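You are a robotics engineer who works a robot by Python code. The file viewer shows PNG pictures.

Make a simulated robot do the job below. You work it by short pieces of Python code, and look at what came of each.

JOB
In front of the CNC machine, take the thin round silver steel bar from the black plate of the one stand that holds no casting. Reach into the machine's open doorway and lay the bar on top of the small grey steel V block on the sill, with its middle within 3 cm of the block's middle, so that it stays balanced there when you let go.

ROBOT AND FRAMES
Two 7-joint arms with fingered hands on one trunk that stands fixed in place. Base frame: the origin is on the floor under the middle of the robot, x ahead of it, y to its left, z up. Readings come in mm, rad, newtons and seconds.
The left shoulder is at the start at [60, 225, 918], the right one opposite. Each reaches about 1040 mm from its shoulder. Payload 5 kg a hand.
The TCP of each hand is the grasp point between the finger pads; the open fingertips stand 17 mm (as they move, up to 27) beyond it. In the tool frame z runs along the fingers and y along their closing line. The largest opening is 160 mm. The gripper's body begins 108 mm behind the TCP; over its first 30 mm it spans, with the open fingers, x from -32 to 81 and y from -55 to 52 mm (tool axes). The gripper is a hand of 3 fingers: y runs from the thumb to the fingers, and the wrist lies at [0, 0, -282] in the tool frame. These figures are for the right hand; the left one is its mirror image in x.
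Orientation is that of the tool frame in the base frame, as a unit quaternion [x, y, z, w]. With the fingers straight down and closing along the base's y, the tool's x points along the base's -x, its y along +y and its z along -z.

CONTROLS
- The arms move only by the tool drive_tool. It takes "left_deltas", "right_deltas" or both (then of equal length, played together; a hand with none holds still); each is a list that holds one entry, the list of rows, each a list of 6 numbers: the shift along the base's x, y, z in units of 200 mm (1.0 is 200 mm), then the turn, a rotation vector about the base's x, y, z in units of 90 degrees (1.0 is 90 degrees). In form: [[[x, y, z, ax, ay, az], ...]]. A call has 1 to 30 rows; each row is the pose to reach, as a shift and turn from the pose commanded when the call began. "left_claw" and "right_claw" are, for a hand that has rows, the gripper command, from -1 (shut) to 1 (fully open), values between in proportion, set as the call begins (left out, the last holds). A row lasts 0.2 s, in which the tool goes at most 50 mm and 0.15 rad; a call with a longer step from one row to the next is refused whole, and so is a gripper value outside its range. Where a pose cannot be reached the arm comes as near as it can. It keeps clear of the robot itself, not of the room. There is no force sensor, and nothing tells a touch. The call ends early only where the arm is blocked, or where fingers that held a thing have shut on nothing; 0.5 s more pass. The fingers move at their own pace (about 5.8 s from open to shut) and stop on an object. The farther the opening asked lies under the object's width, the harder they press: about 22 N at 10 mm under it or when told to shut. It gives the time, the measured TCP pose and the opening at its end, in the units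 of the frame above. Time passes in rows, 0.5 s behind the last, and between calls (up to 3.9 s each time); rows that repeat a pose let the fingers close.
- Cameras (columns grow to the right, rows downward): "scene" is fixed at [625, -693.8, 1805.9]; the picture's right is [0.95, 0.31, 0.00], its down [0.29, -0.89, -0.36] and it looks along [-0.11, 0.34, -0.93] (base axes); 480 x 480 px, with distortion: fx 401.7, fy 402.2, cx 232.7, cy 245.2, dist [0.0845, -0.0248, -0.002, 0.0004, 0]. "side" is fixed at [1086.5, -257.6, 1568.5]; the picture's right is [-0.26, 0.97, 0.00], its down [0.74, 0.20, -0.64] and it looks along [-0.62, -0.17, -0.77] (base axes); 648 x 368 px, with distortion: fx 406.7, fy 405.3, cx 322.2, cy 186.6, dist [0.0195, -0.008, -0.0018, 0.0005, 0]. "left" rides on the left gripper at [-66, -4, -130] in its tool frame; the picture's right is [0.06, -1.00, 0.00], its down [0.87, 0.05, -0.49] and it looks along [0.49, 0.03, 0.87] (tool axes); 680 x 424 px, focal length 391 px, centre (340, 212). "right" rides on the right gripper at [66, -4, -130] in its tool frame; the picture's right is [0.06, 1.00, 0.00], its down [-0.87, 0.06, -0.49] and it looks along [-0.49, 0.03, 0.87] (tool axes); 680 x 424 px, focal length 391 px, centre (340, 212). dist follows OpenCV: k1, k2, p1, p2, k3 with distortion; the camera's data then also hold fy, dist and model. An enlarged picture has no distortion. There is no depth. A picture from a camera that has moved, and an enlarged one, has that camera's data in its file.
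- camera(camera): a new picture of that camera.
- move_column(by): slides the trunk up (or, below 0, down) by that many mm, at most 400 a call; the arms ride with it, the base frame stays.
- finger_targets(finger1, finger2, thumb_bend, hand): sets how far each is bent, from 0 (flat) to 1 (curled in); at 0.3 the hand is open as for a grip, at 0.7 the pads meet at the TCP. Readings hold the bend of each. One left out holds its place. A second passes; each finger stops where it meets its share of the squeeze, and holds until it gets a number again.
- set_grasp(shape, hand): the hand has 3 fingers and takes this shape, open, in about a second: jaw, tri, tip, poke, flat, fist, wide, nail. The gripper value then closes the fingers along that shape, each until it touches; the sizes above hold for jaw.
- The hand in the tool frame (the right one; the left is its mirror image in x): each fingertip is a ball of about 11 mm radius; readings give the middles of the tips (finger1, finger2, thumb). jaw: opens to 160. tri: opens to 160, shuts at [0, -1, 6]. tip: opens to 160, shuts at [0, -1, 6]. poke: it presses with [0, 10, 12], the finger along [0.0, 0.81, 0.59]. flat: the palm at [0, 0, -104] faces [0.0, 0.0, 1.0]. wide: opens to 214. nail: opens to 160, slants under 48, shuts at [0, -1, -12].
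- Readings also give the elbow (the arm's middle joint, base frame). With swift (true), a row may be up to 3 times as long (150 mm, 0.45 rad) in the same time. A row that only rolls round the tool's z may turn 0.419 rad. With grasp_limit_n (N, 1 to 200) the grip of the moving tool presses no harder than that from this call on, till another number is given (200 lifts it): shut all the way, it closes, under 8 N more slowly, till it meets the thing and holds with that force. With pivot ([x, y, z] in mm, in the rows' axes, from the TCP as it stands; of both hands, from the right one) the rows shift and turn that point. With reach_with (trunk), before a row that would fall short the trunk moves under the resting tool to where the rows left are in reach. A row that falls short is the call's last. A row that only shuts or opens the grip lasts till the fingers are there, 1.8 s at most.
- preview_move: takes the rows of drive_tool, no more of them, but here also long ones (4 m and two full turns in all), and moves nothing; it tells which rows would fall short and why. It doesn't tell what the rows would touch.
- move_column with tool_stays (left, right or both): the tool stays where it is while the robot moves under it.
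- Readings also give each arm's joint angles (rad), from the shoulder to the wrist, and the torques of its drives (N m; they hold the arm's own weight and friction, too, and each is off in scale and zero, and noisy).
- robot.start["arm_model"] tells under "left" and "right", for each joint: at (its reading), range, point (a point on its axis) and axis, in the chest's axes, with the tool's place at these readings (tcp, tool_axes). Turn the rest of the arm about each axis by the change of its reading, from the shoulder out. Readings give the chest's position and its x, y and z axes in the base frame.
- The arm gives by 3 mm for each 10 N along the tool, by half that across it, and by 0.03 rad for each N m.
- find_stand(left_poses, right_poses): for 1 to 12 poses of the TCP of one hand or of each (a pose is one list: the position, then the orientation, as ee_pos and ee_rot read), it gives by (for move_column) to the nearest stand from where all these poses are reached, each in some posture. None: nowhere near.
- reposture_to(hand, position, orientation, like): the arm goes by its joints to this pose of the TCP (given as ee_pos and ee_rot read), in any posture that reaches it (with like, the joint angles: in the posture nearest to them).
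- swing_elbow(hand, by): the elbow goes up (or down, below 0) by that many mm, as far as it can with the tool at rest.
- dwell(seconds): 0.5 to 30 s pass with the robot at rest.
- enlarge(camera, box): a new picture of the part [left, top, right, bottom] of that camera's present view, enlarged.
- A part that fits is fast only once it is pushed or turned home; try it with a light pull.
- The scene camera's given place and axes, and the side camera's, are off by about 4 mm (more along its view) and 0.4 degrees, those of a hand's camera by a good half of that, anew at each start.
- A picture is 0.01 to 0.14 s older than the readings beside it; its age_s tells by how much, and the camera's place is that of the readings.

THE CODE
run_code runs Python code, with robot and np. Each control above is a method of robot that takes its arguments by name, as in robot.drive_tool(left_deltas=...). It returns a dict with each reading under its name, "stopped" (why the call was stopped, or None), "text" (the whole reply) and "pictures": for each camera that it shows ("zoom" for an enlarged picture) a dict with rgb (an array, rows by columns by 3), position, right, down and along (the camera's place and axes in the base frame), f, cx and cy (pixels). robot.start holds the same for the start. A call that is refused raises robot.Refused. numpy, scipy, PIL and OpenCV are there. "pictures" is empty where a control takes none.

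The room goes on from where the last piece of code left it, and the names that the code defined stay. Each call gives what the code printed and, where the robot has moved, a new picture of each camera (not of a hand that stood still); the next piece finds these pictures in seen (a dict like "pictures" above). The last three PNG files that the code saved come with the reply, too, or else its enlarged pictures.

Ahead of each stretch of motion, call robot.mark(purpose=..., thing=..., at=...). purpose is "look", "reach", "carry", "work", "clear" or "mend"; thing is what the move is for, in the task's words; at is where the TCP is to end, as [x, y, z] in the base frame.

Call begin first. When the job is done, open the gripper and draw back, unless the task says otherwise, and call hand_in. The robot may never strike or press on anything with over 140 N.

Request:
begin()

```text
The code runs in /workdir/runs/start0.
time_s: 0.0
left_ee_pos: [443.9, -72.8, 1059.2]
left_ee_rot: [0.0, 1.0, 0.0, 0.0]
left_opening: 159.7
left_shape: jaw
left_bend: [0.3, 0.3, 0.3]
left_fingertips: [[-15.2, 91.4, 6.2], [15.5, 91.0, 7.0], [-0.6, -91.7, 5.1]]
left_joint angles: [-0.812, 0.48, 0.037, 1.321, -0.888, 1.963, 1.799]
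left_joint torques: [-5.41, -18.05, 4.88, -9.05, -0.21, -0.25, -0.08]
left_elbow: [211.4, 190.8, 1290.6]
right_ee_pos: [407.8, -472.3, 1051.5]
right_ee_rot: [0.0, 1.0, 0.001, 0.001]
right_opening: 159.7
right_shape: jaw
right_bend: [0.3, 0.3, 0.3]
right_fingertips: [[15.1, 90.8, 6.4], [-14.6, 89.9, 7.4], [0.2, -92.7, 4.8]]
right_joint angles: [0.258, -0.075, 0.002, 1.555, -0.951, 1.908, -2.456]
right_joint torques: [-2.44, -12.34, 3.97, -9.73, -0.13, -0.21, -0.16]
right_elbow: [65.1, -366.3, 1296.9]
trunk travel left (down, up): [-306.0, 284.0]
chest position: [0.5, -0.1, 918.0]
chest axes: [[1.0, 0.0, -0.0001], [0.0, 1.0, 0.0001], [0.0001, -0.0001, 1.0]]
at 0 s; pictures: scene, right, left, side
```

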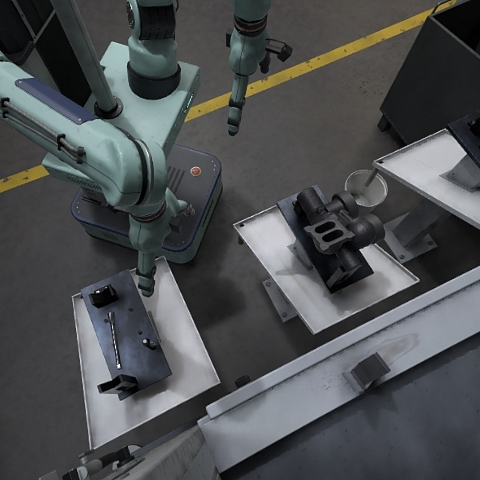

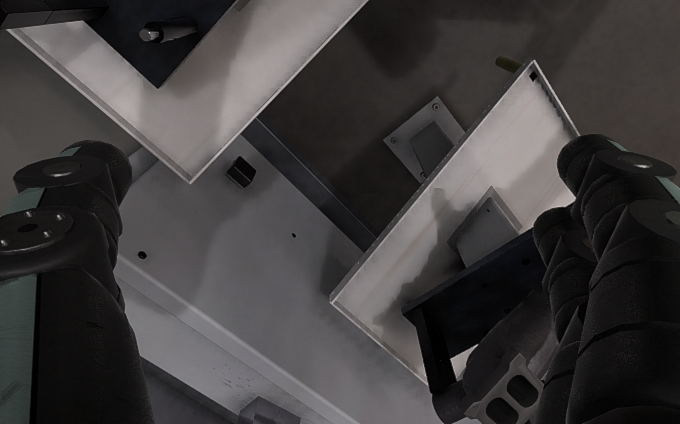

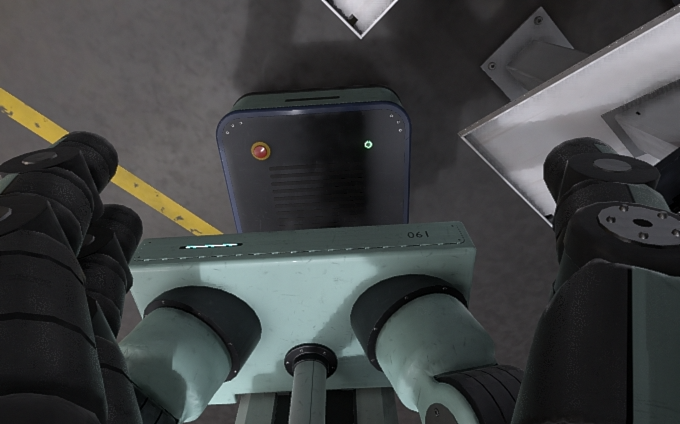

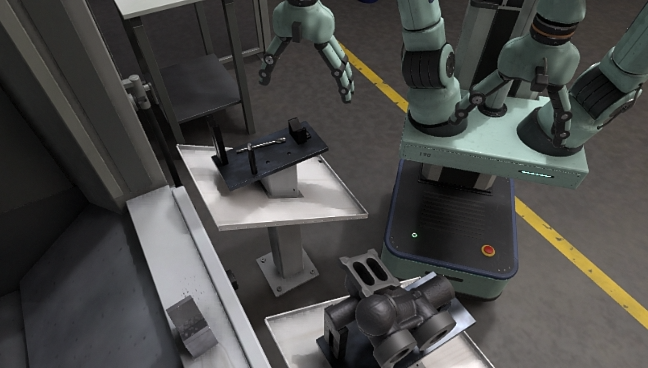

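```python
from PIL import Image
import pickle, json
S=robot.start
print(S.keys())
print(S['arm_model'])
Z={}
def zoom(cam,box,name):
    r=robot.enlarge(camera=cam,box=box)
    p=r['pictures']['zoom']; Z[name]=p
    Image.fromarray(p['rgb']).save(name+'.png')
    print(name,{k:(v if k!='rgb' else v.shape) for k,v in p.items()})
    return p
zoom('scene',[65,265,205,405],'sc_bar')
zoom('side',[200,100,340,210],'sd_bar')
zoom('scene',[330,330,410,410],'sc_v')
for c,p in S['pictures'].items(): print(c,{k:(v if k!='rgb' else v.shape) for k,v in p.items()})
```

```text
dict_keys(['stopped', 'text', 'time_s', 'left_ee_pos', 'left_ee_rot', 'left_opening', 'left_shape', 'left_bend', 'left_fingertips', 'left_joint angles', 'left_joint torques', 'left_elbow', 'right_ee_pos', 'right_ee_rot', 'right_opening', 'right_shape', 'right_bend', 'right_fingertips', 'right_joint angles', 'right_joint torques', 'right_elbow', 'trunk travel left (down, up)', 'chest position', 'chest axes', 'pictures', 'arm_model'])
{'left': {'at': [-0.81228, 0.47997, 0.03613, 1.32121, -0.8882, 1.9628, 1.79926], 'range': [[-2.25147, 2.25147], [-1.46608, 2.05949], [-2.56563, 2.56563], [0.03491, 2.56563], [-2.86234, 2.86234], [-2.86234, 2.86234], [-3.00197, 3.00197]], 'point': [[60.0, 166.4, -160.4], [60.0, 224.9, 0.1], [98.2, 223.7, 114.3], [210.2, 190.1, 373.0], [289.4, 110.9, 414.8], [444.1, -72.7, 423.5], [444.1, -72.8, 353.5]], 'axis': [[0.0, 0.343, 0.9393], [0.7258, 0.6461, -0.2359], [-0.3176, 0.0105, -0.9482], [0.7474, 0.6182, -0.2435], [-0.6439, 0.7642, -0.0364], [0.1961, 0.8435, 0.5], [0.0, 0.0002, 1.0]], 'slides': [False, False, False, False, False, False, False], 'tcp': [444.1, -72.8, 141.8], 'tool_axes': [[-1.0, 0.0, 0.0], [0.0, 1.0, -0.0002], [0.0, -0.0002, -1.0]]}, 'right': {'at': [0.25796, -0.07435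, 0.00209, 1.55422, -0.9512, 1.90834, -2.45568], 'range': [[-2.25147, 2.25147], [-1.46608, 2.05949], [-2.56563, 2.56563], [0.03491, 2.56563], [-2.86234, 2.86234], [-2.86234, 2.86234], [-3.00197, 3.00197]], 'point': [[60.0, -166.2, -160.3], [60.0, -224.7, 0.1], [51.3, -263.8, 113.8], [68.6, -365.1, 378.4], [174.1, -407.8, 415.0], [405.6, -472.2, 414.7], [405.7, -472.1, 344.7]], 'axis': [[0.0, 0.3428, -0.9394], [0.2552, 0.9083, 0.3315], [-0.0719, -0.324, 0.9433], [0.2531, 0.9089, 0.3315], [0.9635, -0.2679, -0.001], [0.6711, 0.5483, -0.499], [0.0011, 0.0009, -1.0]], 'slides': [False, False, False, False, False, False, False], 'tcp': [405.9, -471.9, 133.0], 'tool_axes': [[-1.0, 0.0009, -0.001], [0.0009, 1.0, 0.0009], [0.0011, 0.0009, -1.0]]}}
sc_bar {'position': array([ 625. , -693.8, 1805.9]), 'right': array([0.9497, 0.313 , 0.    ]), 'down': array([ 0.2919, -0.8855, -0.3615]), 'along': array([-0.1132,  0.3433, -0.9324]), 'f': 1394.2, 'cx': 574.9, 'cy': -68.3, 'age_s': 0.089, 'rgb': (480, 480, 3)}
sd_bar {'position': array([1086.5, -257.6, 1568.5]), 'right': array([-0.2571,  0.9664,  0.    ]), 'down': array([ 0.7409,  0.1971, -0.642 ]), 'along': array([-0.6204, -0.165 , -0.7667]), 'f': 1372.2, 'cx': 499.8, 'cy': 292.6, 'age_s': 0.095, 'rgb': (372, 648, 3)}
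sc_v {'position': array([ 625. , -693.8, 1805.9]), 'right': array([0.9497, 0.313 , 0.    ]), 'down': array([ 0.2919, -0.8855, -0.3615]), 'along': array([-0.1132,  0.3433, -0.9324]), 'f': 2448.7, 'cx': -582.7, 'cy': -508.7, 'age_s': 0.089, 'rgb': (480, 480, 3)}
scene {'position': array([ 625. , -693.8, 1805.9]), 'right': array([0.9497, 0.313 , 0.    ]), 'down': array([ 0.2919, -0.8855, -0.3615]), 'along': array([-0.1132,  0.3433, -0.9324]), 'f': 401.7, 'cx': 232.7, 'cy': 245.2, 'fy': 402.2, 'dist': array([ 0.0845, -0.0248, -0.002 ,  0.0004,  0.    ]), 'model': 'radial', 'age_s': 0.089, 'rgb': (480, 480, 3)}
right {'position': array([ 339.6, -476.1, 1182.4]), 'right': array([-0.0616,  0.9981,  0.001 ]), 'down': array([0.8685, 0.0531, 0.4928]), 'along': array([ 0.4918,  0.0311, -0.8701]), 'f': 390.7, 'cx': 340.0, 'cy': 212.0, 'age_s': 0.029, 'rgb': (424, 680, 3)}
left {'position': array([ 509.7,  -76.5, 1190.4]), 'right': array([-6.260e-02, -9.981e-01, -2.000e-04]), 'down': array([-0.8697,  0.0545,  0.4907]), 'along': array([-0.4898,  0.0309, -0.8713]), 'f': 390.7, 'cx': 340.0, 'cy': 212.0, 'age_s': 0.039, 'rgb': (424, 680, 3)}
side {'position': array([1086.5, -257.6, 1568.5]), 'right': array([-0.2571,  0.9664,  0.    ]), 'down': array([ 0.7409,  0.1971, -0.642 ]), 'along': array([-0.6204, -0.165 , -0.7667]), 'f': 406.7, 'cx': 322.2, 'cy': 186.6, 'fy': 405.3, 'dist': array([ 0.0195, -0.008 , -0.0018,  0.0005,  0.    ]), 'model': 'radial', 'age_s': 0.095, 'rgb': (368, 648, 3)}
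at 0 s; pictures: sc_bar.png, sd_bar.png, sc_v.png
```

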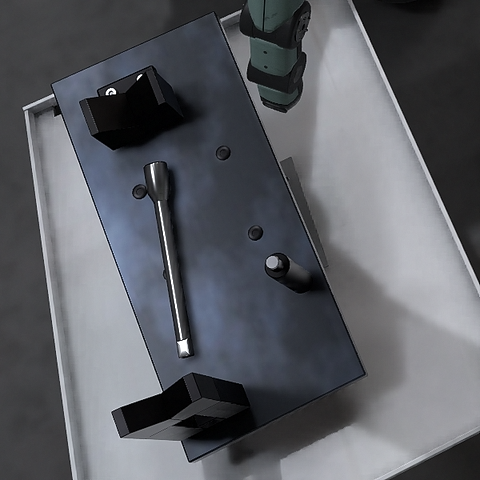

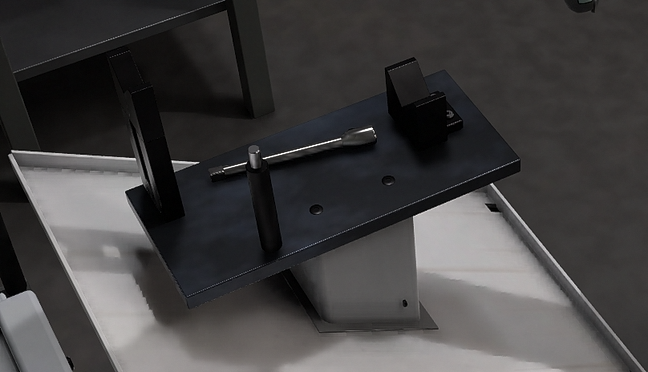

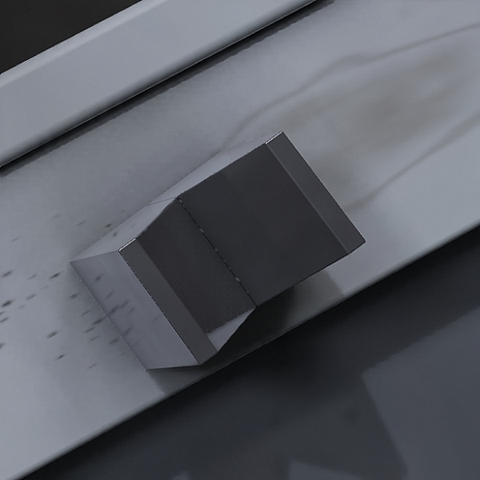

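```python
zoom('side',[140,285,250,368],'sd_v')
zoom('side',[220,122,300,168],'sd_bar2')
zoom('scene',[75,302,155,382],'sc_bar2')
```

```text
sd_v {'position': array([1086.5, -257.6, 1568.5]), 'right': array([-0.2571,  0.9664,  0.    ]), 'down': array([ 0.7409,  0.1971, -0.642 ]), 'along': array([-0.6204, -0.165 , -0.7667]), 'f': 1820.3, 'cx': 891.8, 'cy': -441.6, 'age_s': 0.095, 'rgb': (372, 648, 3)}
sd_bar2 {'position': array([1086.5, -257.6, 1568.5]), 'right': array([-0.2571,  0.9664,  0.    ]), 'down': array([ 0.7409,  0.1971, -0.642 ]), 'along': array([-0.6204, -0.165 , -0.7667]), 'f': 3276.5, 'cx': 824.5, 'cy': 521.5, 'age_s': 0.095, 'rgb': (372, 648, 3)}
sc_bar2 {'position': array([ 625. , -693.8, 1805.9]), 'right': array([0.9497, 0.313 , 0.    ]), 'down': array([ 0.2919, -0.8855, -0.3615]), 'along': array([-0.1132,  0.3433, -0.9324]), 'f': 2436.2, 'cx': 945.4, 'cy': -340.7, 'age_s': 0.089, 'rgb': (480, 480, 3)}
at 0 s; pictures: sd_v.png, sd_bar2.png, sc_bar2.png
```

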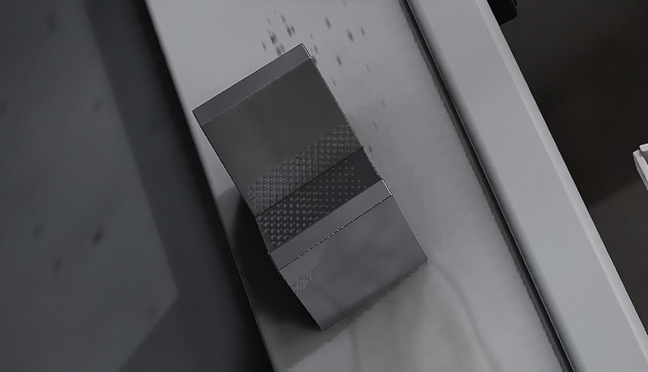

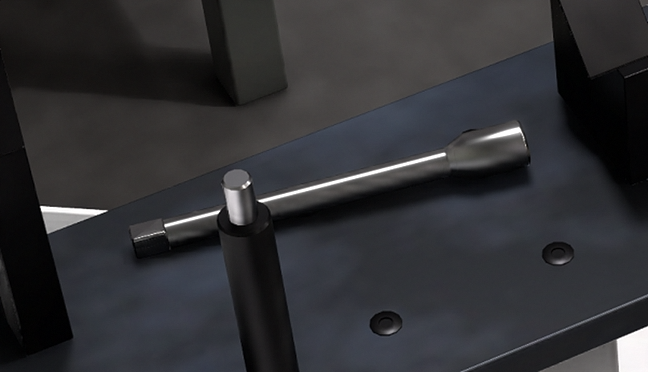

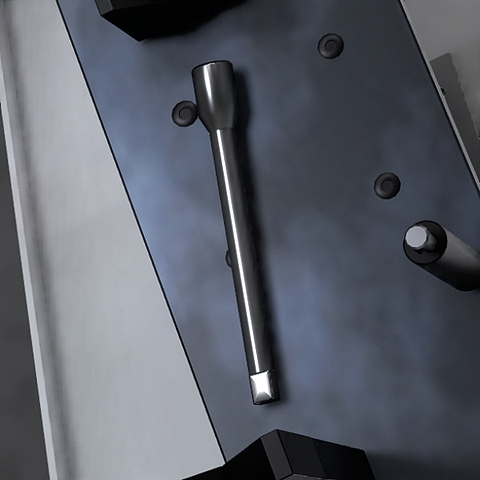

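```python
np.set_printoptions(precision=1,suppress=True)
def ray(p,uv):
    d=p['right']*(uv[0]-p['cx'])/p['f']+p['down']*(uv[1]-p['cy'])/p.get('fy',p['f'])+p['along']
    return np.array(p['position'],float),d/np.linalg.norm(d)
def tri(*obs):
    A=np.zeros((3,3));b=np.zeros(3);rs=[]
    for p,uv in obs:
        if isinstance(p,str):p=Z[p]
        o,d=ray(p,uv);M=np.eye(3)-np.outer(d,d);A+=M;b+=M@o;rs.append((o,M))
    x=np.linalg.solve(A,b)
    return x,[round(float(np.linalg.norm(M@(x-o))),1) for o,M in rs]
def onz(p,uv,z):
    if isinstance(p,str):p=Z[p]
    o,d=ray(p,uv);return o+d*(z-o[2])/d[2]
def proj(p,x):
    if isinstance(p,str):p=Z[p]
    v=np.array(x)-p['position'];return np.array([p['cx']+p['f']*(v@p['right'])/(v@p['along']),p['cy']+p['f']*(v@p['down'])/(v@p['along'])])
pts={
'pin top':(('sc_bar2',(416.5,237)),('sd_bar2',(236,179))),
'screw1':(('sc_bar2',(330.5,45)),('sd_bar2',(558,253))),
'screw2':(('sc_bar2',(387,185)),('sd_bar2',(386,322))),
'fat end':(('sc_bar2',(212,66)),('sd_bar2',(525,143))),
'sq end':(('sc_bar2',(266,402)),('sd_bar2',(132,242))),
'neck':(('sc_bar2',(223,129)),('sd_bar2',(447,163))),
'sq start':(('sc_bar2',(261,372)),('sd_bar2',(166,233))),
'plate c1':(('sc_bar',(215,12)),('sd_bar',(521,158))),
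'plate c2':(('sc_bar',(365,374)),('sd_bar',(187,296))),
'plate c3':(('sc_bar',(51,83)),('sd_bar',(445,70))),
'plate c4':(('sc_bar',(188,462)),('sd_bar',(125,191))),
'V a':(('sc_v',(119,250)),('sd_v',(303,43))),
'V b':(('sc_v',(200,364)),('sd_v',(193,110))),
'V c':(('sc_v',(283,131)),('sd_v',(392,196))),
'V d':(('sc_v',(366,242)),('sd_v',(279,270))),
'V g1':(('sc_v',(178,198)),('sd_v',(362,147))),
'V g2':(('sc_v',(256,306)),('sd_v',(255,217))),
'V a2':(('sc_v',(135,239)),('sd_v',(310,58))),
'V b2':(('sc_v',(217,351)),('sd_v',(200,126))),
'V c2':(('sc_v',(266,143)),('sd_v',(383,179))),
'V d2':(('sc_v',(348,254)),('sd_v',(270,253))),
}
P={}
for k,o in pts.items():
    P[k],e=tri(*o);print(k,P[k],e)
```

```text
pin top [ 388.1 -635.6  824.3] [6.3, 6.3]
screw1 [ 292.3 -562.9  716.2] [7.3, 7.3]
screw2 [ 340.6 -612.3  715.1] [7.0, 7.0]
fat end [ 248.6 -589.3  724.8] [7.4, 7.4]
sq end [ 328.6 -714.   717.9] [7.6, 7.6]
neck [ 265.  -613.8  724. ] [7.9, 7.9]
sq start [ 321.7 -703.3  718.7] [7.6, 7.6]
plate c1 [ 239.9 -457.9  719.5] [6.2, 6.2]
plate c2 [ 458.2 -682.3  712.6] [5.9, 5.9]
plate c3 [ 139.6 -555.2  716.7] [8.4, 8.4]
plate c4 [ 358.3 -781.8  710.1] [7.9, 7.9]
V a [ 842.8 -558.2  901.4] [2.6, 2.6]
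V b [ 878.2 -586.6  900.5] [2.7, 2.7]
V c [ 889.7 -499.2  901.4] [2.1, 2.1]
V d [ 925.  -527.5  900.7] [1.8, 1.8]
V g1 [ 866.3 -529.   872.7] [2.5, 2.5]
V g2 [ 901.5 -557.1  871.1] [2.6, 2.6]
V a2 [ 847.6 -552.8  901. ] [2.7, 2.7]
V b2 [ 883.1 -580.7  900.6] [2.9, 2.9]
V c2 [ 884.7 -505.2  901.3] [2.1, 2.1]
V d2 [ 920.1 -533.5  900.2] [2.0, 2.0]
at 0 s; pictures: none, as the robot has not moved
```

```python
zoom('side',[230,0,400,110],'sd_hand')
zoom('side',[60,40,300,260],'sd_door')
zoom('scene',[150,280,350,480],'sc_door')
```

```text
sd_hand {'position': array([1086.5, -257.6, 1568.5]), 'right': array([-0.3,  1. ,  0. ]), 'down': array([ 0.7,  0.2, -0.6]), 'along': array([-0.6, -0.2, -0.8]), 'f': 1382.2, 'cx': 348.4, 'cy': 632.5, 'age_s': 0.095, 'rgb': (372, 648, 3)}
sd_door {'position': array([1086.5, -257.6, 1568.5]), 'right': array([-0.3,  1. ,  0. ]), 'down': array([ 0.7,  0.2, -0.6]), 'along': array([-0.6, -0.2, -0.8]), 'f': 687.6, 'cx': 548.5, 'cy': 247.5, 'age_s': 0.095, 'rgb': (372, 648, 3)}
sc_door {'position': array([ 625. , -693.8, 1805.9]), 'right': array([0.9, 0.3, 0. ]), 'down': array([ 0.3, -0.9, -0.4]), 'along': array([-0.1,  0.3, -0.9]), 'f': 969.8, 'cx': 198.8, 'cy': -78.8, 'age_s': 0.089, 'rgb': (480, 480, 3)}
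at 0 s; pictures: sd_hand.png, sd_door.png, sc_door.png
```

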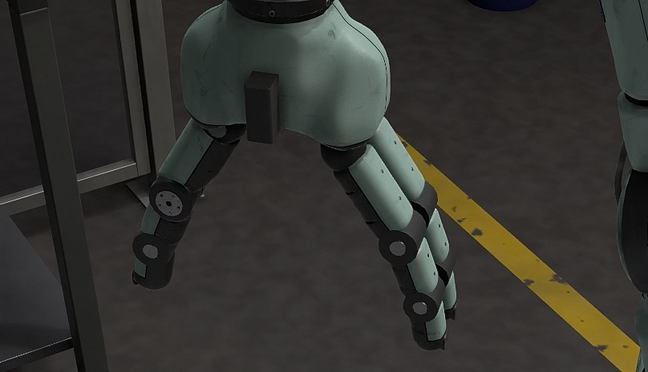

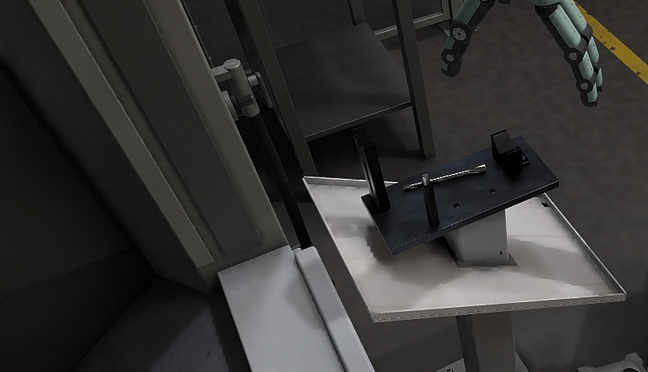

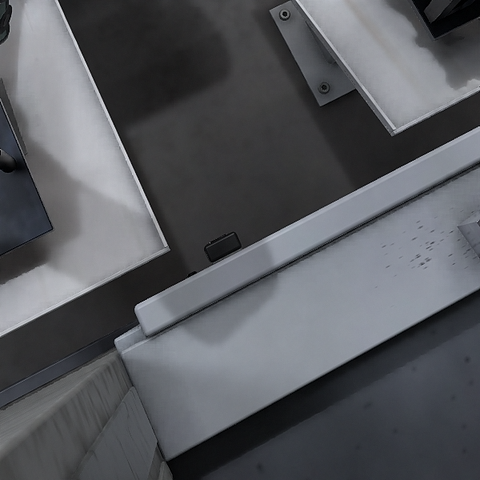

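```python
def zoom(cam,box,name,pr=False):
    r=robot.enlarge(camera=cam,box=box)
    p=r['pictures']['zoom']; Z[name]=p
    Image.fromarray(p['rgb']).save(name+'.png')
    if pr: print(name,{k:(v if k!='rgb' else v.shape) for k,v in p.items()})
    return p
zoom('right',[0,0,320,200],'r0_a')
zoom('right',[160,274,400,424],'r0_b')
zoom('right',[320,40,600,215],'r0_c')
```

```text
at 0 s; pictures: r0_a.png, r0_b.png, r0_c.png
```

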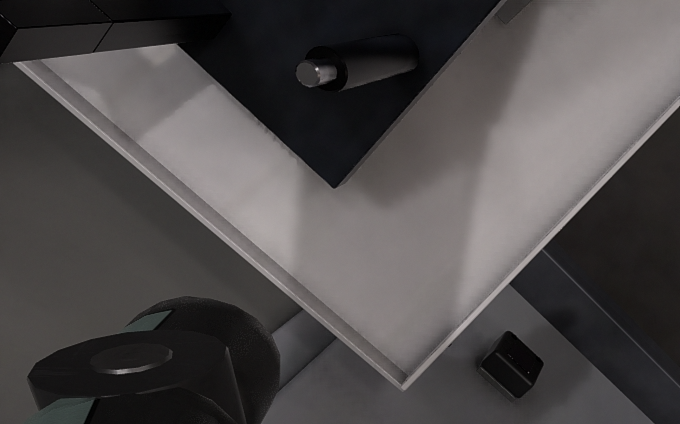

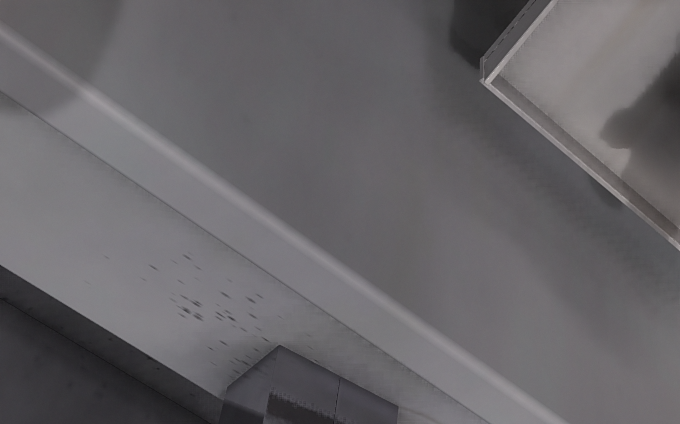

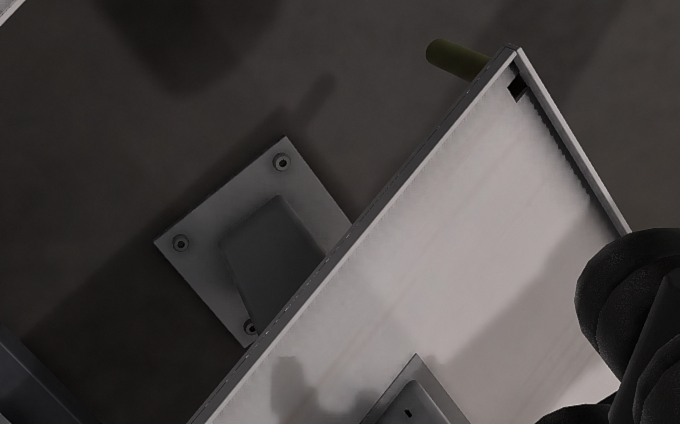

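```python
zoom('scene',[215,190,365,340],'sc_mid')
zoom('side',[200,195,500,368],'sd_mid')
zoom('scene',[120,250,200,330],'sc_fing')
```

```text
at 0 s; pictures: sc_mid.png, sd_mid.png, sc_fing.png
```

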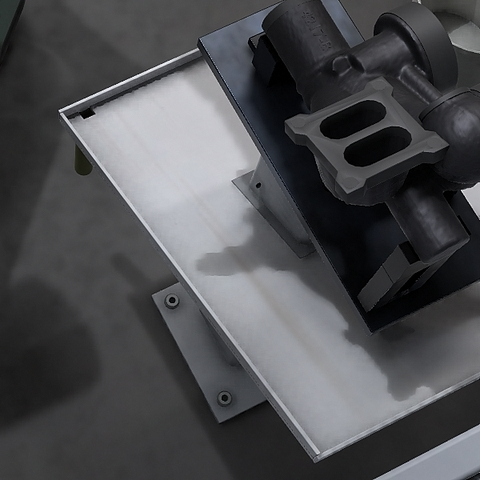

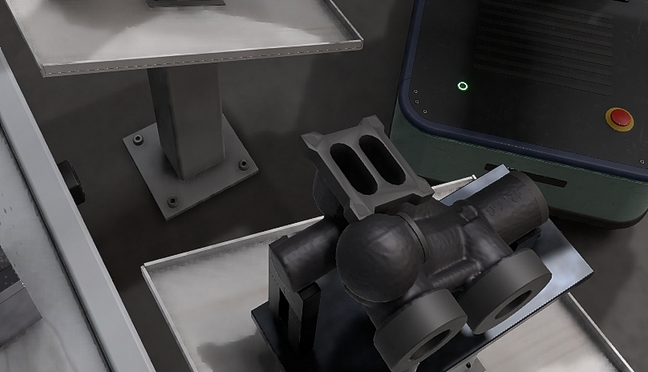

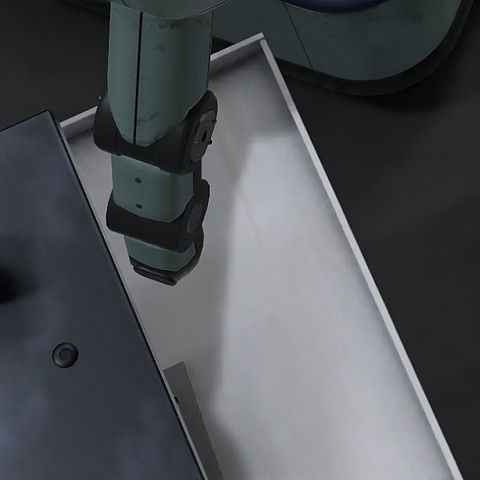

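```python
from scipy.spatial.transform import Rotation as R
from scipy.optimize import least_squares
np.set_printoptions(precision=2,suppress=True)
obs={k:list(v) for k,v in pts.items()}
obs['pin top'].append(('r0_a',(307.5,73)))
obs['plate c2'].append(('r0_a',(334,188)))
obs['tray1 c']=[('r0_a',(403,390)),('sc_door',(168,250)),('sd_mid',(41,67))]
obs['tray1 d']=[('sc_fing',(262,34)),('sd_mid',(363,41))]
obs['tray2 a']=[('r0_b',(484,83)),('sc_mid',(317,459)),('sd_mid',(142,265))]
obs['tray2 b']=[('r0_c',(518,47)),('sc_mid',(59,111)),('sd_mid',(474,175))]
obs['bolt1']=[('r0_c',(282,163)),('sc_mid',(171.5,301))]
obs['bolt2']=[('r0_c',(180.5,243.5)),('sc_mid',(224,399))]
obs['V a'].append(('r0_b',(270,392)))
obs['V base a']=[('r0_b',(279,345)),('sc_v',(70,262))]
def camof(n): return 'scene' if n.startswith('sc') else 'side' if n.startswith('sd') else 'right'
CAMS=['scene','side','right']
def corr(p,e):
    B=np.array([p['right'],p['down'],p['along']]).T
    U,_,Vt=np.linalg.svd(B);B=U@Vt
    B2=B@R.from_rotvec(np.radians(e[3:])).as_matrix()
    q=dict(p);q['position']=p['position']+B@e[:3];q['right'],q['down'],q['along']=B2.T;return q
def bundle(obs,level=[],loose=('fat end','sq end','neck','sq start'),pr=True):
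    names=list(obs)
    shots=sorted({n.split('_')[0] for k in names for n,_ in obs[k] if camof(n)=='right'})
    n0=18+6*len(shots)
    x0=np.concatenate([np.zeros(n0)]+[tri(*obs[k])[0] for k in names])
    def cam(n,x):
        i=CAMS.index(camof(n));e=x[6*i:6*i+6].copy()
        s=n.split('_')[0]
        if s in shots: j=18+6*shots.index(s); e=e+x[j:j+6]
        return corr(Z[n],e)
    def res(x):
        r=[x[:18]/np.array([3,3,6,.3,.3,.3]*2+[1.7,1.7,3,.17,.17,.17]),x[18:n0]/np.array([.8,.8,.8,.08,.08,.08]*len(shots))]
        X=x[n0:].reshape(-1,3);cc={}
        for k,xx in zip(names,X):
            for n,uv in obs[k]:
                if n not in cc: cc[n]=cam(n,x)
                r.append((proj(cc[n],xx)-uv)/(4. if k in loose else 1.2))
        for g in level:
            z=np.array([X[names.index(k),2] for k in g]);r.append((z-z.mean())/.5)
        return np.concatenate(r)
    s=least_squares(res,x0)
    X=dict(zip(names,s.x[n0:].reshape(-1,3)))
    if pr:
        print('cost',s.cost,'\n',s.x[:n0].reshape(-1,6))
        for k in names: print(k,X[k],[np.round(proj(cam(n,s.x),X[k])-uv,1).tolist() for n,uv in obs[k]])
    return X,(lambda n:cam(n,s.x))
level=[['plate c1','plate c2','plate c3','plate c4'],['V a','V b','V c','V d']]
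X,C=bundle(obs,level)
for nm,o in {'rail end':[('sc_door',(140,306)),('sd_door',(313,248))],'sill end in':[('sc_door',(166,460)),('sd_door',(218,273))],'sill end out':[('sc_door',(120,352)),('sd_door',(288,246))],
  'tall1':[('sc_bar',(193,372)),('sd_bar',(153,87))],'tall2':[('sc_bar',(111,410)),('sd_bar',(130,51))],'small1':[('sc_bar',(91,135)),('sd_bar',(386,68))],'small2':[('sc_bar',(167,101)),('sd_bar',(416,106))]}.items():
    print(nm,tri(*[(C(n),uv) for n,uv in o]))
```

```text
cost 257.9062799546184 
 [[-14.4   11.27  10.37   0.15   0.19  -0.92]
 [  8.08  13.98   9.42   1.39  -0.43  -0.11]
 [  1.02   3.87 -13.02  -0.63  -0.43   0.17]
 [  0.23   0.86  -0.93  -0.14  -0.1    0.04]]
pin top [ 383.74 -641.75  830.26] [[-0.8, 1.2], [-0.1, -0.8], [1.9, 0.6]]
screw1 [ 290.11 -570.22  727.26] [[-0.1, -0.2], [-0.2, 0.1]]
screw2 [ 338.34 -618.36  726.4 ] [[0.2, 0.5], [0.4, -0.2]]
fat end [ 248.15 -596.52  737.56] [[-0.4, -1.1], [-0.9, 0.5]]
sq end [ 329.17 -717.9   732.74] [[0.8, 2.0], [1.7, -0.8]]
neck [ 264.82 -620.49  737.07] [[0.3, 0.8], [0.6, -0.3]]
sq start [ 322.25 -707.56  733.35] [[0.7, 1.8], [1.5, -0.7]]
plate c1 [ 235.95 -467.32  727.29] [[-0.9, -1.8], [-1.6, 1.7]]
plate c2 [ 455.44 -685.97  726.9 ] [[0.5, 0.4], [-1.0, -2.7], [1.1, 0.5]]
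plate c3 [ 139.4  -564.26  727.44] [[-1.3, -0.2], [0.1, 2.4]]
plate c4 [ 359.61 -783.29  727.18] [[0.8, 1.5], [1.8, -1.0]]
V a [ 832.83 -560.83  888.86] [[-5.9, 2.4], [2.1, 2.3], [1.6, 8.6]]
V b [ 869.33 -588.13  890.77] [[-0.7, 1.3], [1.4, 1.1]]
V c [ 880.32 -500.37  890.7 ] [[-1.3, 0.1], [0.0, 1.4]]
V d [ 915.93 -528.23  890.58] [[-1.5, -0.8], [-0.9, 1.3]]
V g1 [ 856.82 -530.49  864.75] [[-0.1, -0.1], [-0.2, 0.1]]
V g2 [ 892.32 -558.09  863.21] [[0.2, 0.3], [0.4, -0.1]]
V a2 [ 838.4  -554.59  892.45] [[0.3, 0.6], [0.7, -0.3]]
V b2 [ 874.16 -582.    891.99] [[0.8, 1.3], [1.5, -0.6]]
V c2 [ 875.34 -506.41  891.86] [[-0.3, -0.6], [-0.7, 0.3]]
V d2 [ 910.96 -534.32  890.84] [[-0.4, -0.7], [-0.7, 0.3]]
tray1 c [ 579.3  -665.6   724.23] [[1.4, -1.6], [3.1, 0.6], [-2.6, -3.0]]
tray1 d [ 238.24 -324.3   454.82] [[0.0, 0.2], [0.4, -0.2]]
tray2 a [ 774.4  -468.3   731.24] [[0.0, -5.3], [10.4, -3.3], [-5.3, -6.3]]
tray2 b [ 433.23 -131.47  461.75] [[-0.7, -1.3], [3.0, -1.0], [-0.6, -1.0]]
bolt1 [ 617.   -200.2   117.89] [[-0.3, -0.1], [0.2, -0.3]]
bolt2 [ 721.53 -302.59  110.53] [[-0.2, -0.1], [0.2, -0.2]]
V base a [ 825.27 -563.92  864.55] [[-5.1, -2.4], [2.5, -3.3]]
rail end (array([ 573.74, -725.32,  845.89]), [1.7, 1.7])
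sill end in (array([ 638.47, -835.71,  833.46]), [2.4, 2.4])
sill end out (array([ 570.19, -768.3 ,  833.99]), [2.6, 2.6])
tall1 (array([ 372.65, -723.12,  865.58]), [0.5, 0.5])
tall2 (array([ 333.12, -761.3 ,  862.33]), [1.1, 1.1])
small1 (array([ 208.98, -596.21,  780.56]), [0.9, 0.9])
small2 (array([ 251.29, -554.99,  781.77]), [0.6, 0.6])
at 0 s; pictures: none, as the robot has not moved
```

```python
obs['V a']=obs['V a'][:2]
X,C=bundle(obs,level)
extra={'rail end':[('sc_door',(140,306)),('sd_door',(313,248))],'sill end in':[('sc_door',(166,460)),('sd_door',(218,273))],'sill end out':[('sc_door',(120,352)),('sd_door',(288,246))],
  'tall1':[('sc_bar',(193,372)),('sd_bar',(153,87))],'tall2':[('sc_bar',(111,410)),('sd_bar',(130,51))],'small1':[('sc_bar',(91,135)),('sd_bar',(386,68))],'small2':[('sc_bar',(167,101)),('sd_bar',(416,106))]}
for nm,o in extra.items():
    print(nm,tri(*[(C(n),uv) for n,uv in o]))
```

```text
cost 13.050105243600388 
 [[-2.7   1.31 -1.64 -0.19 -0.13 -0.6 ]
 [ 0.36  0.26 -0.44  0.18  0.28  0.21]
 [ 0.51  0.6   0.87  0.06 -0.07  0.  ]
 [ 0.11  0.13  0.06  0.01 -0.02  0.  ]]
pin top [ 382.47 -638.16  819.99] [[-0.4, 0.0], [-0.3, -0.1], [0.6, 0.2]]
screw1 [ 284.75 -565.4   709.09] [[0.2, 0.5], [0.4, -0.2]]
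screw2 [ 334.27 -614.92  709.38] [[0.1, 0.2], [0.1, -0.1]]
fat end [ 240.58 -592.08  717.63] [[-0.1, -0.3], [-0.3, 0.1]]
sq end [ 323.19 -717.02  713.62] [[0.1, 0.2], [0.2, -0.1]]
neck [ 257.62 -616.77  717.37] [[0.4, 1.1], [0.9, -0.4]]
sq start [ 316.14 -706.38  714.18] [[0.1, 0.3], [0.3, -0.1]]
plate c1 [ 229.53 -459.51  708.61] [[-0.7, -0.8], [-0.7, 1.2]]
plate c2 [ 453.72 -684.67  708.56] [[-0.5, -0.6], [-0.4, 0.6], [-0.1, 0.1]]
plate c3 [ 129.72 -558.08  708.49] [[0.3, 0.1], [0.0, -0.5]]
plate c4 [ 354.37 -784.48  708.47] [[0.4, 0.1], [0.1, -0.7]]
V a [ 840.33 -558.6   900.53] [[-0.2, -0.2], [-0.3, 0.2]]
V b [ 875.81 -586.82  900.49] [[0.0, 0.0], [0.0, -0.0]]
V c [ 887.23 -499.27  900.44] [[0.2, 0.0], [0.1, -0.2]]
V d [ 922.65 -527.47  900.51] [[-0.4, -0.6], [-0.7, 0.3]]
V g1 [ 863.76 -529.28  871.79] [[-0.0, -0.0], [-0.0, 0.0]]
V g2 [ 899.15 -557.25  870.95] [[0.2, 0.4], [0.5, -0.2]]
V a2 [ 845.08 -553.15  900.23] [[0.1, 0.2], [0.2, -0.1]]
V b2 [ 880.69 -580.88  900.52] [[0.4, 0.7], [0.9, -0.3]]
V c2 [ 882.23 -505.32  900.27] [[-0.1, -0.2], [-0.2, 0.1]]
V d2 [ 917.69 -533.57  899.95] [[-0.2, -0.3], [-0.3, 0.1]]
tray1 c [ 578.87 -664.11  704.31] [[-0.6, -0.1], [0.0, -0.9], [-0.0, 0.7]]
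tray1 d [ 228.14 -311.27  417.95] [[0.1, 0.4], [0.9, -0.5]]
tray2 a [ 777.99 -464.44  706.35] [[-1.5, -0.6], [1.3, -1.9], [0.3, -0.1]]
tray2 b [ 427.78 -113.68  419.02] [[0.8, 0.1], [-0.3, 0.9], [-0.6, 0.3]]
bolt1 [ 619.72 -176.21   30.31] [[-0.2, -0.1], [0.1, -0.2]]
bolt2 [ 729.89 -285.38   25.26] [[-0.3, -0.1], [0.2, -0.3]]
V base a [ 839.9  -558.97  832.75] [[1.0, 0.5], [-0.5, 0.7]]
rail end (array([ 576.77, -723.82,  842.38]), [0.4, 0.4])
sill end in (array([ 641.63, -836.07,  830.3 ]), [0.1, 0.1])
sill end out (array([ 572.64, -767.62,  829.18]), [0.9, 0.9])
tall1 (array([ 369.85, -721.36,  854.6 ]), [0.3, 0.3])
tall2 (array([ 327.92, -760.66,  848.56]), [0.2, 0.2])
small1 (array([ 200.03, -591.36,  761.21]), [0.3, 0.3])
small2 (array([ 245.16, -549.33,  765.19]), [0.0, 0.0])
at 0 s; pictures: none, as the robot has not moved
```

```python
AM=S['arm_model']['right']
def fk(q,chest=(0.5,-0.1,918.)):
    Rr=np.eye(3);t=np.zeros(3);ps=[]
    for i in range(7):
        p=np.array(AM['point'][i]);a=np.array(AM['axis'][i]);a=a/np.linalg.norm(a)
        ps.append(Rr@p+t+chest)
        Ri=R.from_rotvec(a*(q[i]-AM['at'][i])).as_matrix()
        t=t+Rr@(p-Ri@p);Rr=Rr@Ri
    T=np.array(AM['tool_axes']).T
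    return Rr@np.array(AM['tcp'])+t+chest,Rr@T,np.array(ps)
for q4 in [0.035,0.2,0.3,0.4,0.5,0.6,0.8]:
    q=list(AM['at']);q[3]=q4;ps=fk(q)[2];print(q4,np.linalg.norm(ps[5]-ps[1]))
R0=R.from_quat([0,1,0,0])
fat,sq=X['fat end'],X['sq end'];mid=(fat+sq)/2;u=(sq-fat)/np.linalg.norm(sq-fat)
yb=np.degrees(np.arctan2(u[1],u[0]))
g=(X['V b']+X['V d']-X['V a']-X['V c']);g[2]=0;g/=np.linalg.norm(g);yg=np.degrees(np.arctan2(g[1],g[0]))
Vm=(X['V b']+X['V d']+X['V a']+X['V c'])/4
print(mid,u,yb,g,yg,Vm)
def ori(yaw,pitch=0,roll=0):
    # pitch>0: far end of the bar up; roll>0: wrist to the robot's right
    return R.from_euler('ZYX',[yaw,-pitch,roll],degrees=True)*R0
Pp=np.array([Vm[0],Vm[1],880])-g*53
for roll in [0,15,25,35,45]:
    for pitch in [0,5,8,11,14,17,20,24]:
        p=Pp-np.array([0,0,30*np.sin(np.radians(pitch))])
        r=robot.find_stand(right_poses=[list(p)+list(ori(yg,pitch,roll).as_quat())])
        print(roll,pitch,r.get('by'),r['text'][:110].replace('\n',' | '))
```

```text
0.035 756.3113530801269
0.2 759.0690728689893
0.3 758.2372903789181
0.4 755.5179697837418
0.5 750.9179911201381
0.6 744.4489953596677
0.8 725.9741610458259
[ 281.88 -654.55  715.62] [ 0.55 -0.83 -0.03] -56.52657100624109 [ 0.78 -0.62  0.  ] -38.516329517696946 [ 881.51 -543.04  900.5 ]
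0 0 None by: None
0 5 None by: None
0 8 None by: None
0 11 None by: None
0 14 None by: None
0 17 None by: None
0 20 None by: None
0 24 None by: None
15 0 None by: None
15 5 None by: None
15 8 None by: None
15 11 None by: None
15 14 None by: None
15 17 None by: None
15 20 200.0 by: 200.0
15 24 200.0 by: 200.0
25 0 None by: None
25 5 None by: None
25 8 None by: None
25 11 None by: None
25 14 None by: None
25 17 None by: None
25 20 100.0 by: 100.0
25 24 100.0 by: 100.0
35 0 None by: None
35 5 None by: None
35 8 None by: None
35 11 None by: None
35 14 None by: None
35 17 None by: None
35 20 100.0 by: 100.0
35 24 100.0 by: 100.0
45 0 None by: None
45 5 None by: None
45 8 None by: None
45 11 None by: None
45 14 None by: None
45 17 None by: None
45 20 None by: None
45 24 100.0 by: 100.0
at 0 s; pictures: scene, side
```

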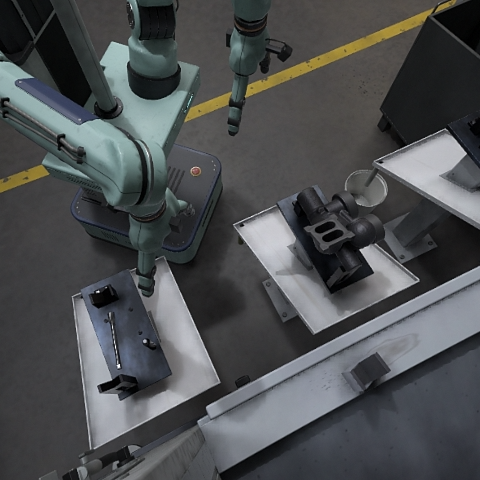

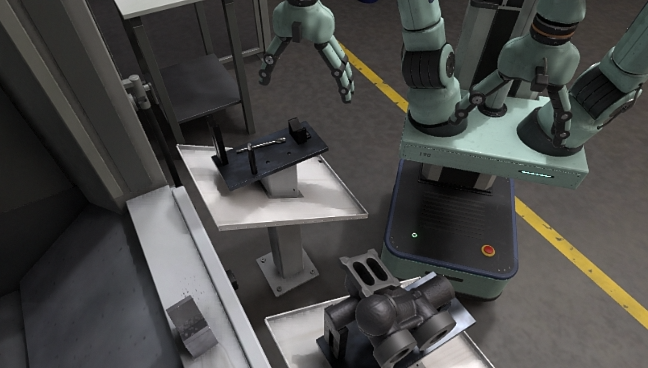

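```python
cur_p=np.array([406.4,-472.0,1051.0]);cur_R=R0
def row(p,Rt,p0=None,Rc=None):
    p0=cur_p if p0 is None else p0;Rc=cur_R if Rc is None else Rc
    return [float(v) for v in np.concatenate([(np.array(p)-p0)/200,(Rt*Rc.inv()).as_rotvec()/(np.pi/2)])]
sh=np.array([60.5,-224.8,918])
for roll in [25,40]:
    for pitch in [11,14,17,20,24]:
        p=Pp-np.array([0,0,30*np.sin(np.radians(pitch))]);Rt=ori(yg,pitch,roll)
        w=p+Rt.apply([0,0,-282])
        r=robot.preview_move(right_deltas=[[row(p,Rt)]])
        print(roll,pitch,w,round(np.linalg.norm((w-sh)[:2])),round(np.linalg.norm(w-sh)),r['text'].replace('\n',' | '))
```

```text
25 11 [ 727.66 -572.91 1125.16] 753 781 right hand would fall short: row 1 (row 1: the arm is stretched; short by 40.0 mm and 0.07 rad; the last pose is in reach with the trunk moved by 100.0 mm; with reach_with the robot looks for a place from which the rows are in reach) | right fingertips at the last pose, as now bent (base frame): [[876.0, -431.0, 903.0], [899.0, -449.0, 908.0], [795.0, -579.0, 832.0]]
25 14 [ 717.44 -564.78 1120.73] 740 767 right hand would fall short: row 1 (row 1: the arm is stretched; short by 13.0 mm and 0.017 rad; the last pose is in reach with the trunk moved by 50.0 mm; with reach_with the robot looks for a place from which the rows are in reach) | right fingertips at the last pose, as now bent (base frame): [[875.0, -430.0, 900.0], [898.0, -448.0, 907.0], [797.0, -580.0, 831.0]]
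25 17 [ 707.35 -556.75 1115.64] 727 753 every row is in reach | right fingertips at the last pose, as now bent (base frame): [[874.0, -429.0, 897.0], [896.0, -447.0, 906.0], [799.0, -581.0, 830.0]]
25 20 [ 697.43 -548.85 1109.9 ] 715 740 every row is in reach | right fingertips at the last pose, as now bent (base frame): [[873.0, -428.0, 895.0], [895.0, -446.0, 905.0], [801.0, -583.0, 829.0]]
25 24 [ 684.48 -538.55 1101.28] 698 722 every row is in reach | right fingertips at the last pose, as now bent (base frame): [[871.0, -427.0, 891.0], [893.0, -444.0, 903.0], [803.0, -585.0, 828.0]]
40 11 [ 694.9  -626.19 1086.33] 751 769 right hand would fall short: row 1 (row 1: the arm is stretched; short by 19.0 mm and 0.035 rad; the last pose is in reach with the trunk moved by 50.0 mm; with reach_with the robot looks for a place from which the rows are in reach) | right fingertips at the last pose, as now bent (base frame): [[866.0, -437.0, 923.0], [889.0, -456.0, 929.0], [807.0, -570.0, 813.0]]
40 14 [ 686.27 -619.32 1082.35] 740 758 every row is in reach | right fingertips at the last pose, as now bent (base frame): [[864.0, -436.0, 920.0], [887.0, -454.0, 927.0], [810.0, -572.0, 812.0]]
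40 17 [ 677.74 -612.53 1077.81] 729 746 every row is in reach | right fingertips at the last pose, as now bent (base frame): [[862.0, -434.0, 917.0], [885.0, -452.0, 926.0], [812.0, -574.0, 811.0]]
40 20 [ 669.35 -605.85 1072.74] 718 735 every row is in reach | right fingertips at the last pose, as now bent (base frame): [[860.0, -433.0, 914.0], [882.0, -450.0, 924.0], [815.0, -576.0, 811.0]]
40 24 [ 658.41 -597.14 1065.15] 704 720 every row is in reach | right fingertips at the last pose, as now bent (base frame): [[858.0, -431.0, 910.0], [879.0, -448.0, 922.0], [818.0, -579.0, 810.0]]
at 0 s; pictures: scene, side
```

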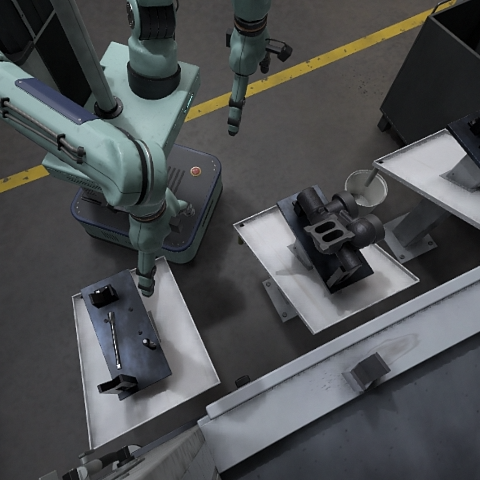

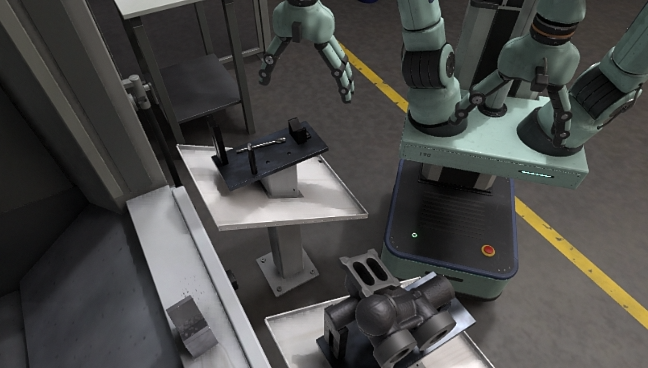

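```python
def ss(t): t=np.clip(t,0,1);return t*t*(3-2*t)
def show(r):
    for k in ['stopped','time_s','right_ee_pos','right_ee_rot','right_opening','right_shape','right_bend','right_fingertips','right_joint angles','right_joint torques','right_elbow','chest position']:
        print(k,r.get(k) if not isinstance(r.get(k),np.ndarray) else r.get(k).tolist())
cur_p=np.array([407.2,-472.2,1051.3]);cur_R=R0
hov=mid-u*53;hov[2]=775
N=22;rows=[]
for i in range(1,N+1):
    t=i/N;a=ss(t/0.85);b=ss(t)
    p=cur_p+(hov-cur_p)*np.array([a,a,b]);rows.append(row(p,ori(yb*a)))
pv=robot.preview_move(right_deltas=[rows]);print(pv['text'])
assert 'every row' in pv['text']
robot.mark(purpose='reach',thing='thin round silver steel bar',at=[float(hov[0]),float(hov[1]),712.])
r=robot.set_grasp(shape='nail',hand='right');show(r)
r=robot.drive_tool(right_deltas=[rows],right_claw=-0.6);show(r)
cur_p=hov.copy();cur_R=ori(yb);print(cur_p,cur_R.as_quat().tolist())
```

```text
every row is in reach
right fingertips at the last pose, as now bent (base frame): [[318.0, -548.0, 768.0], [335.0, -573.0, 768.0], [175.0, -661.0, 770.0]]
stopped None
time_s 0.9
right_ee_pos [407.8, -472.3, 1051.5]
right_ee_rot [0.0, 1.0, 0.001, 0.001]
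right_opening 159.7
right_shape nail
right_bend [0.3, 0.3, 0.3]
right_fingertips [[15.1, 90.8, 6.4], [-14.6, 89.9, 7.4], [0.2, -92.7, 4.8]]
right_joint angles [0.258, -0.075, 0.002, 1.555, -0.951, 1.908, -2.456]
right_joint torques [-2.88, -12.21, 4.36, -10.03, -0.07, -0.18, -0.13]
right_elbow [65.1, -366.3, 1296.9]
chest position [0.6, -0.1, 918.0]
stopped None
time_s 5.6
right_ee_pos [252.1, -610.3, 776.7]
right_ee_rot [0.474, 0.881, 0.001, 0.001]
right_opening 30.8
right_shape nail
right_bend [0.67, 0.67, 0.52]
right_fingertips [[15.1, 25.8, -11.8], [-15.6, 25.5, -12.0], [-0.8, -27.9, -12.3]]
right_joint angles [0.585, 0.003, -0.44, 2.079, -0.492, 0.901, -1.689]
right_joint torques [-1.12, -14.85, 2.15, -7.89, -0.06, -0.23, -0.17]
right_elbow [84.8, -394.6, 1281.8]
chest position [0.6, -0.2, 918.0]
[ 252.66 -610.36  775.  ] [0.4735239116788503, 0.8807809631618752, 0.0, 0.0]
at 6 s; pictures: scene, right, side
```

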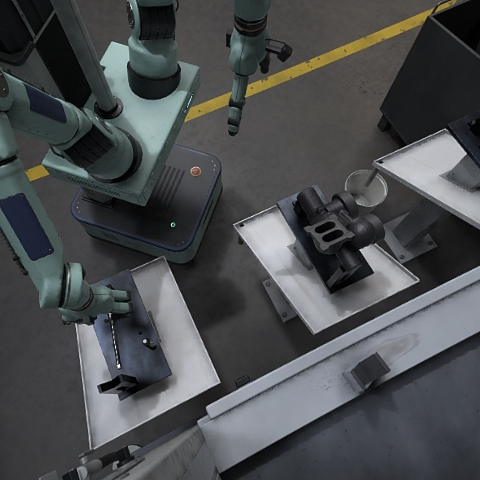

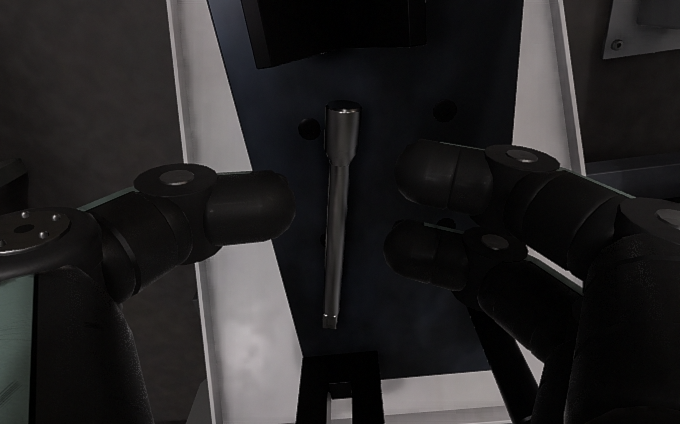

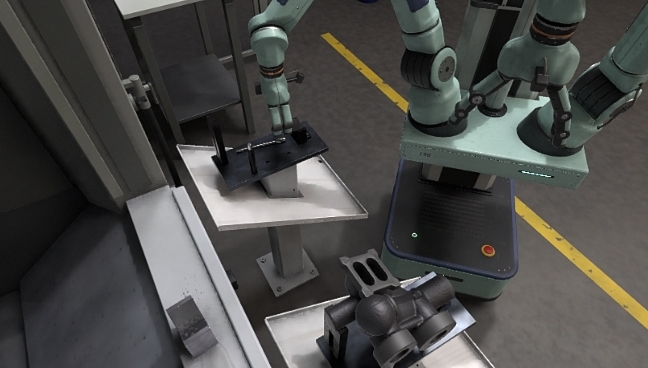

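```python
def zoom(cam,box,name,gam=1.):
    r=robot.enlarge(camera=cam,box=box)
    p=r['pictures']['zoom']; Z[name]=p
    Image.fromarray((255*(p['rgb']/255.)**gam).astype(np.uint8)).save(name+'.png')
    return p
Z['r1_full']=seen['right']
zoom('right',[250,80,490,230],'r1_a',.6)
zoom('right',[240,205,480,355],'r1_b',.6)
zoom('scene',[70,270,150,350],'sc_h1',.7)
```

```text
at 6 s; pictures: r1_a.png, r1_b.png, sc_h1.png
```

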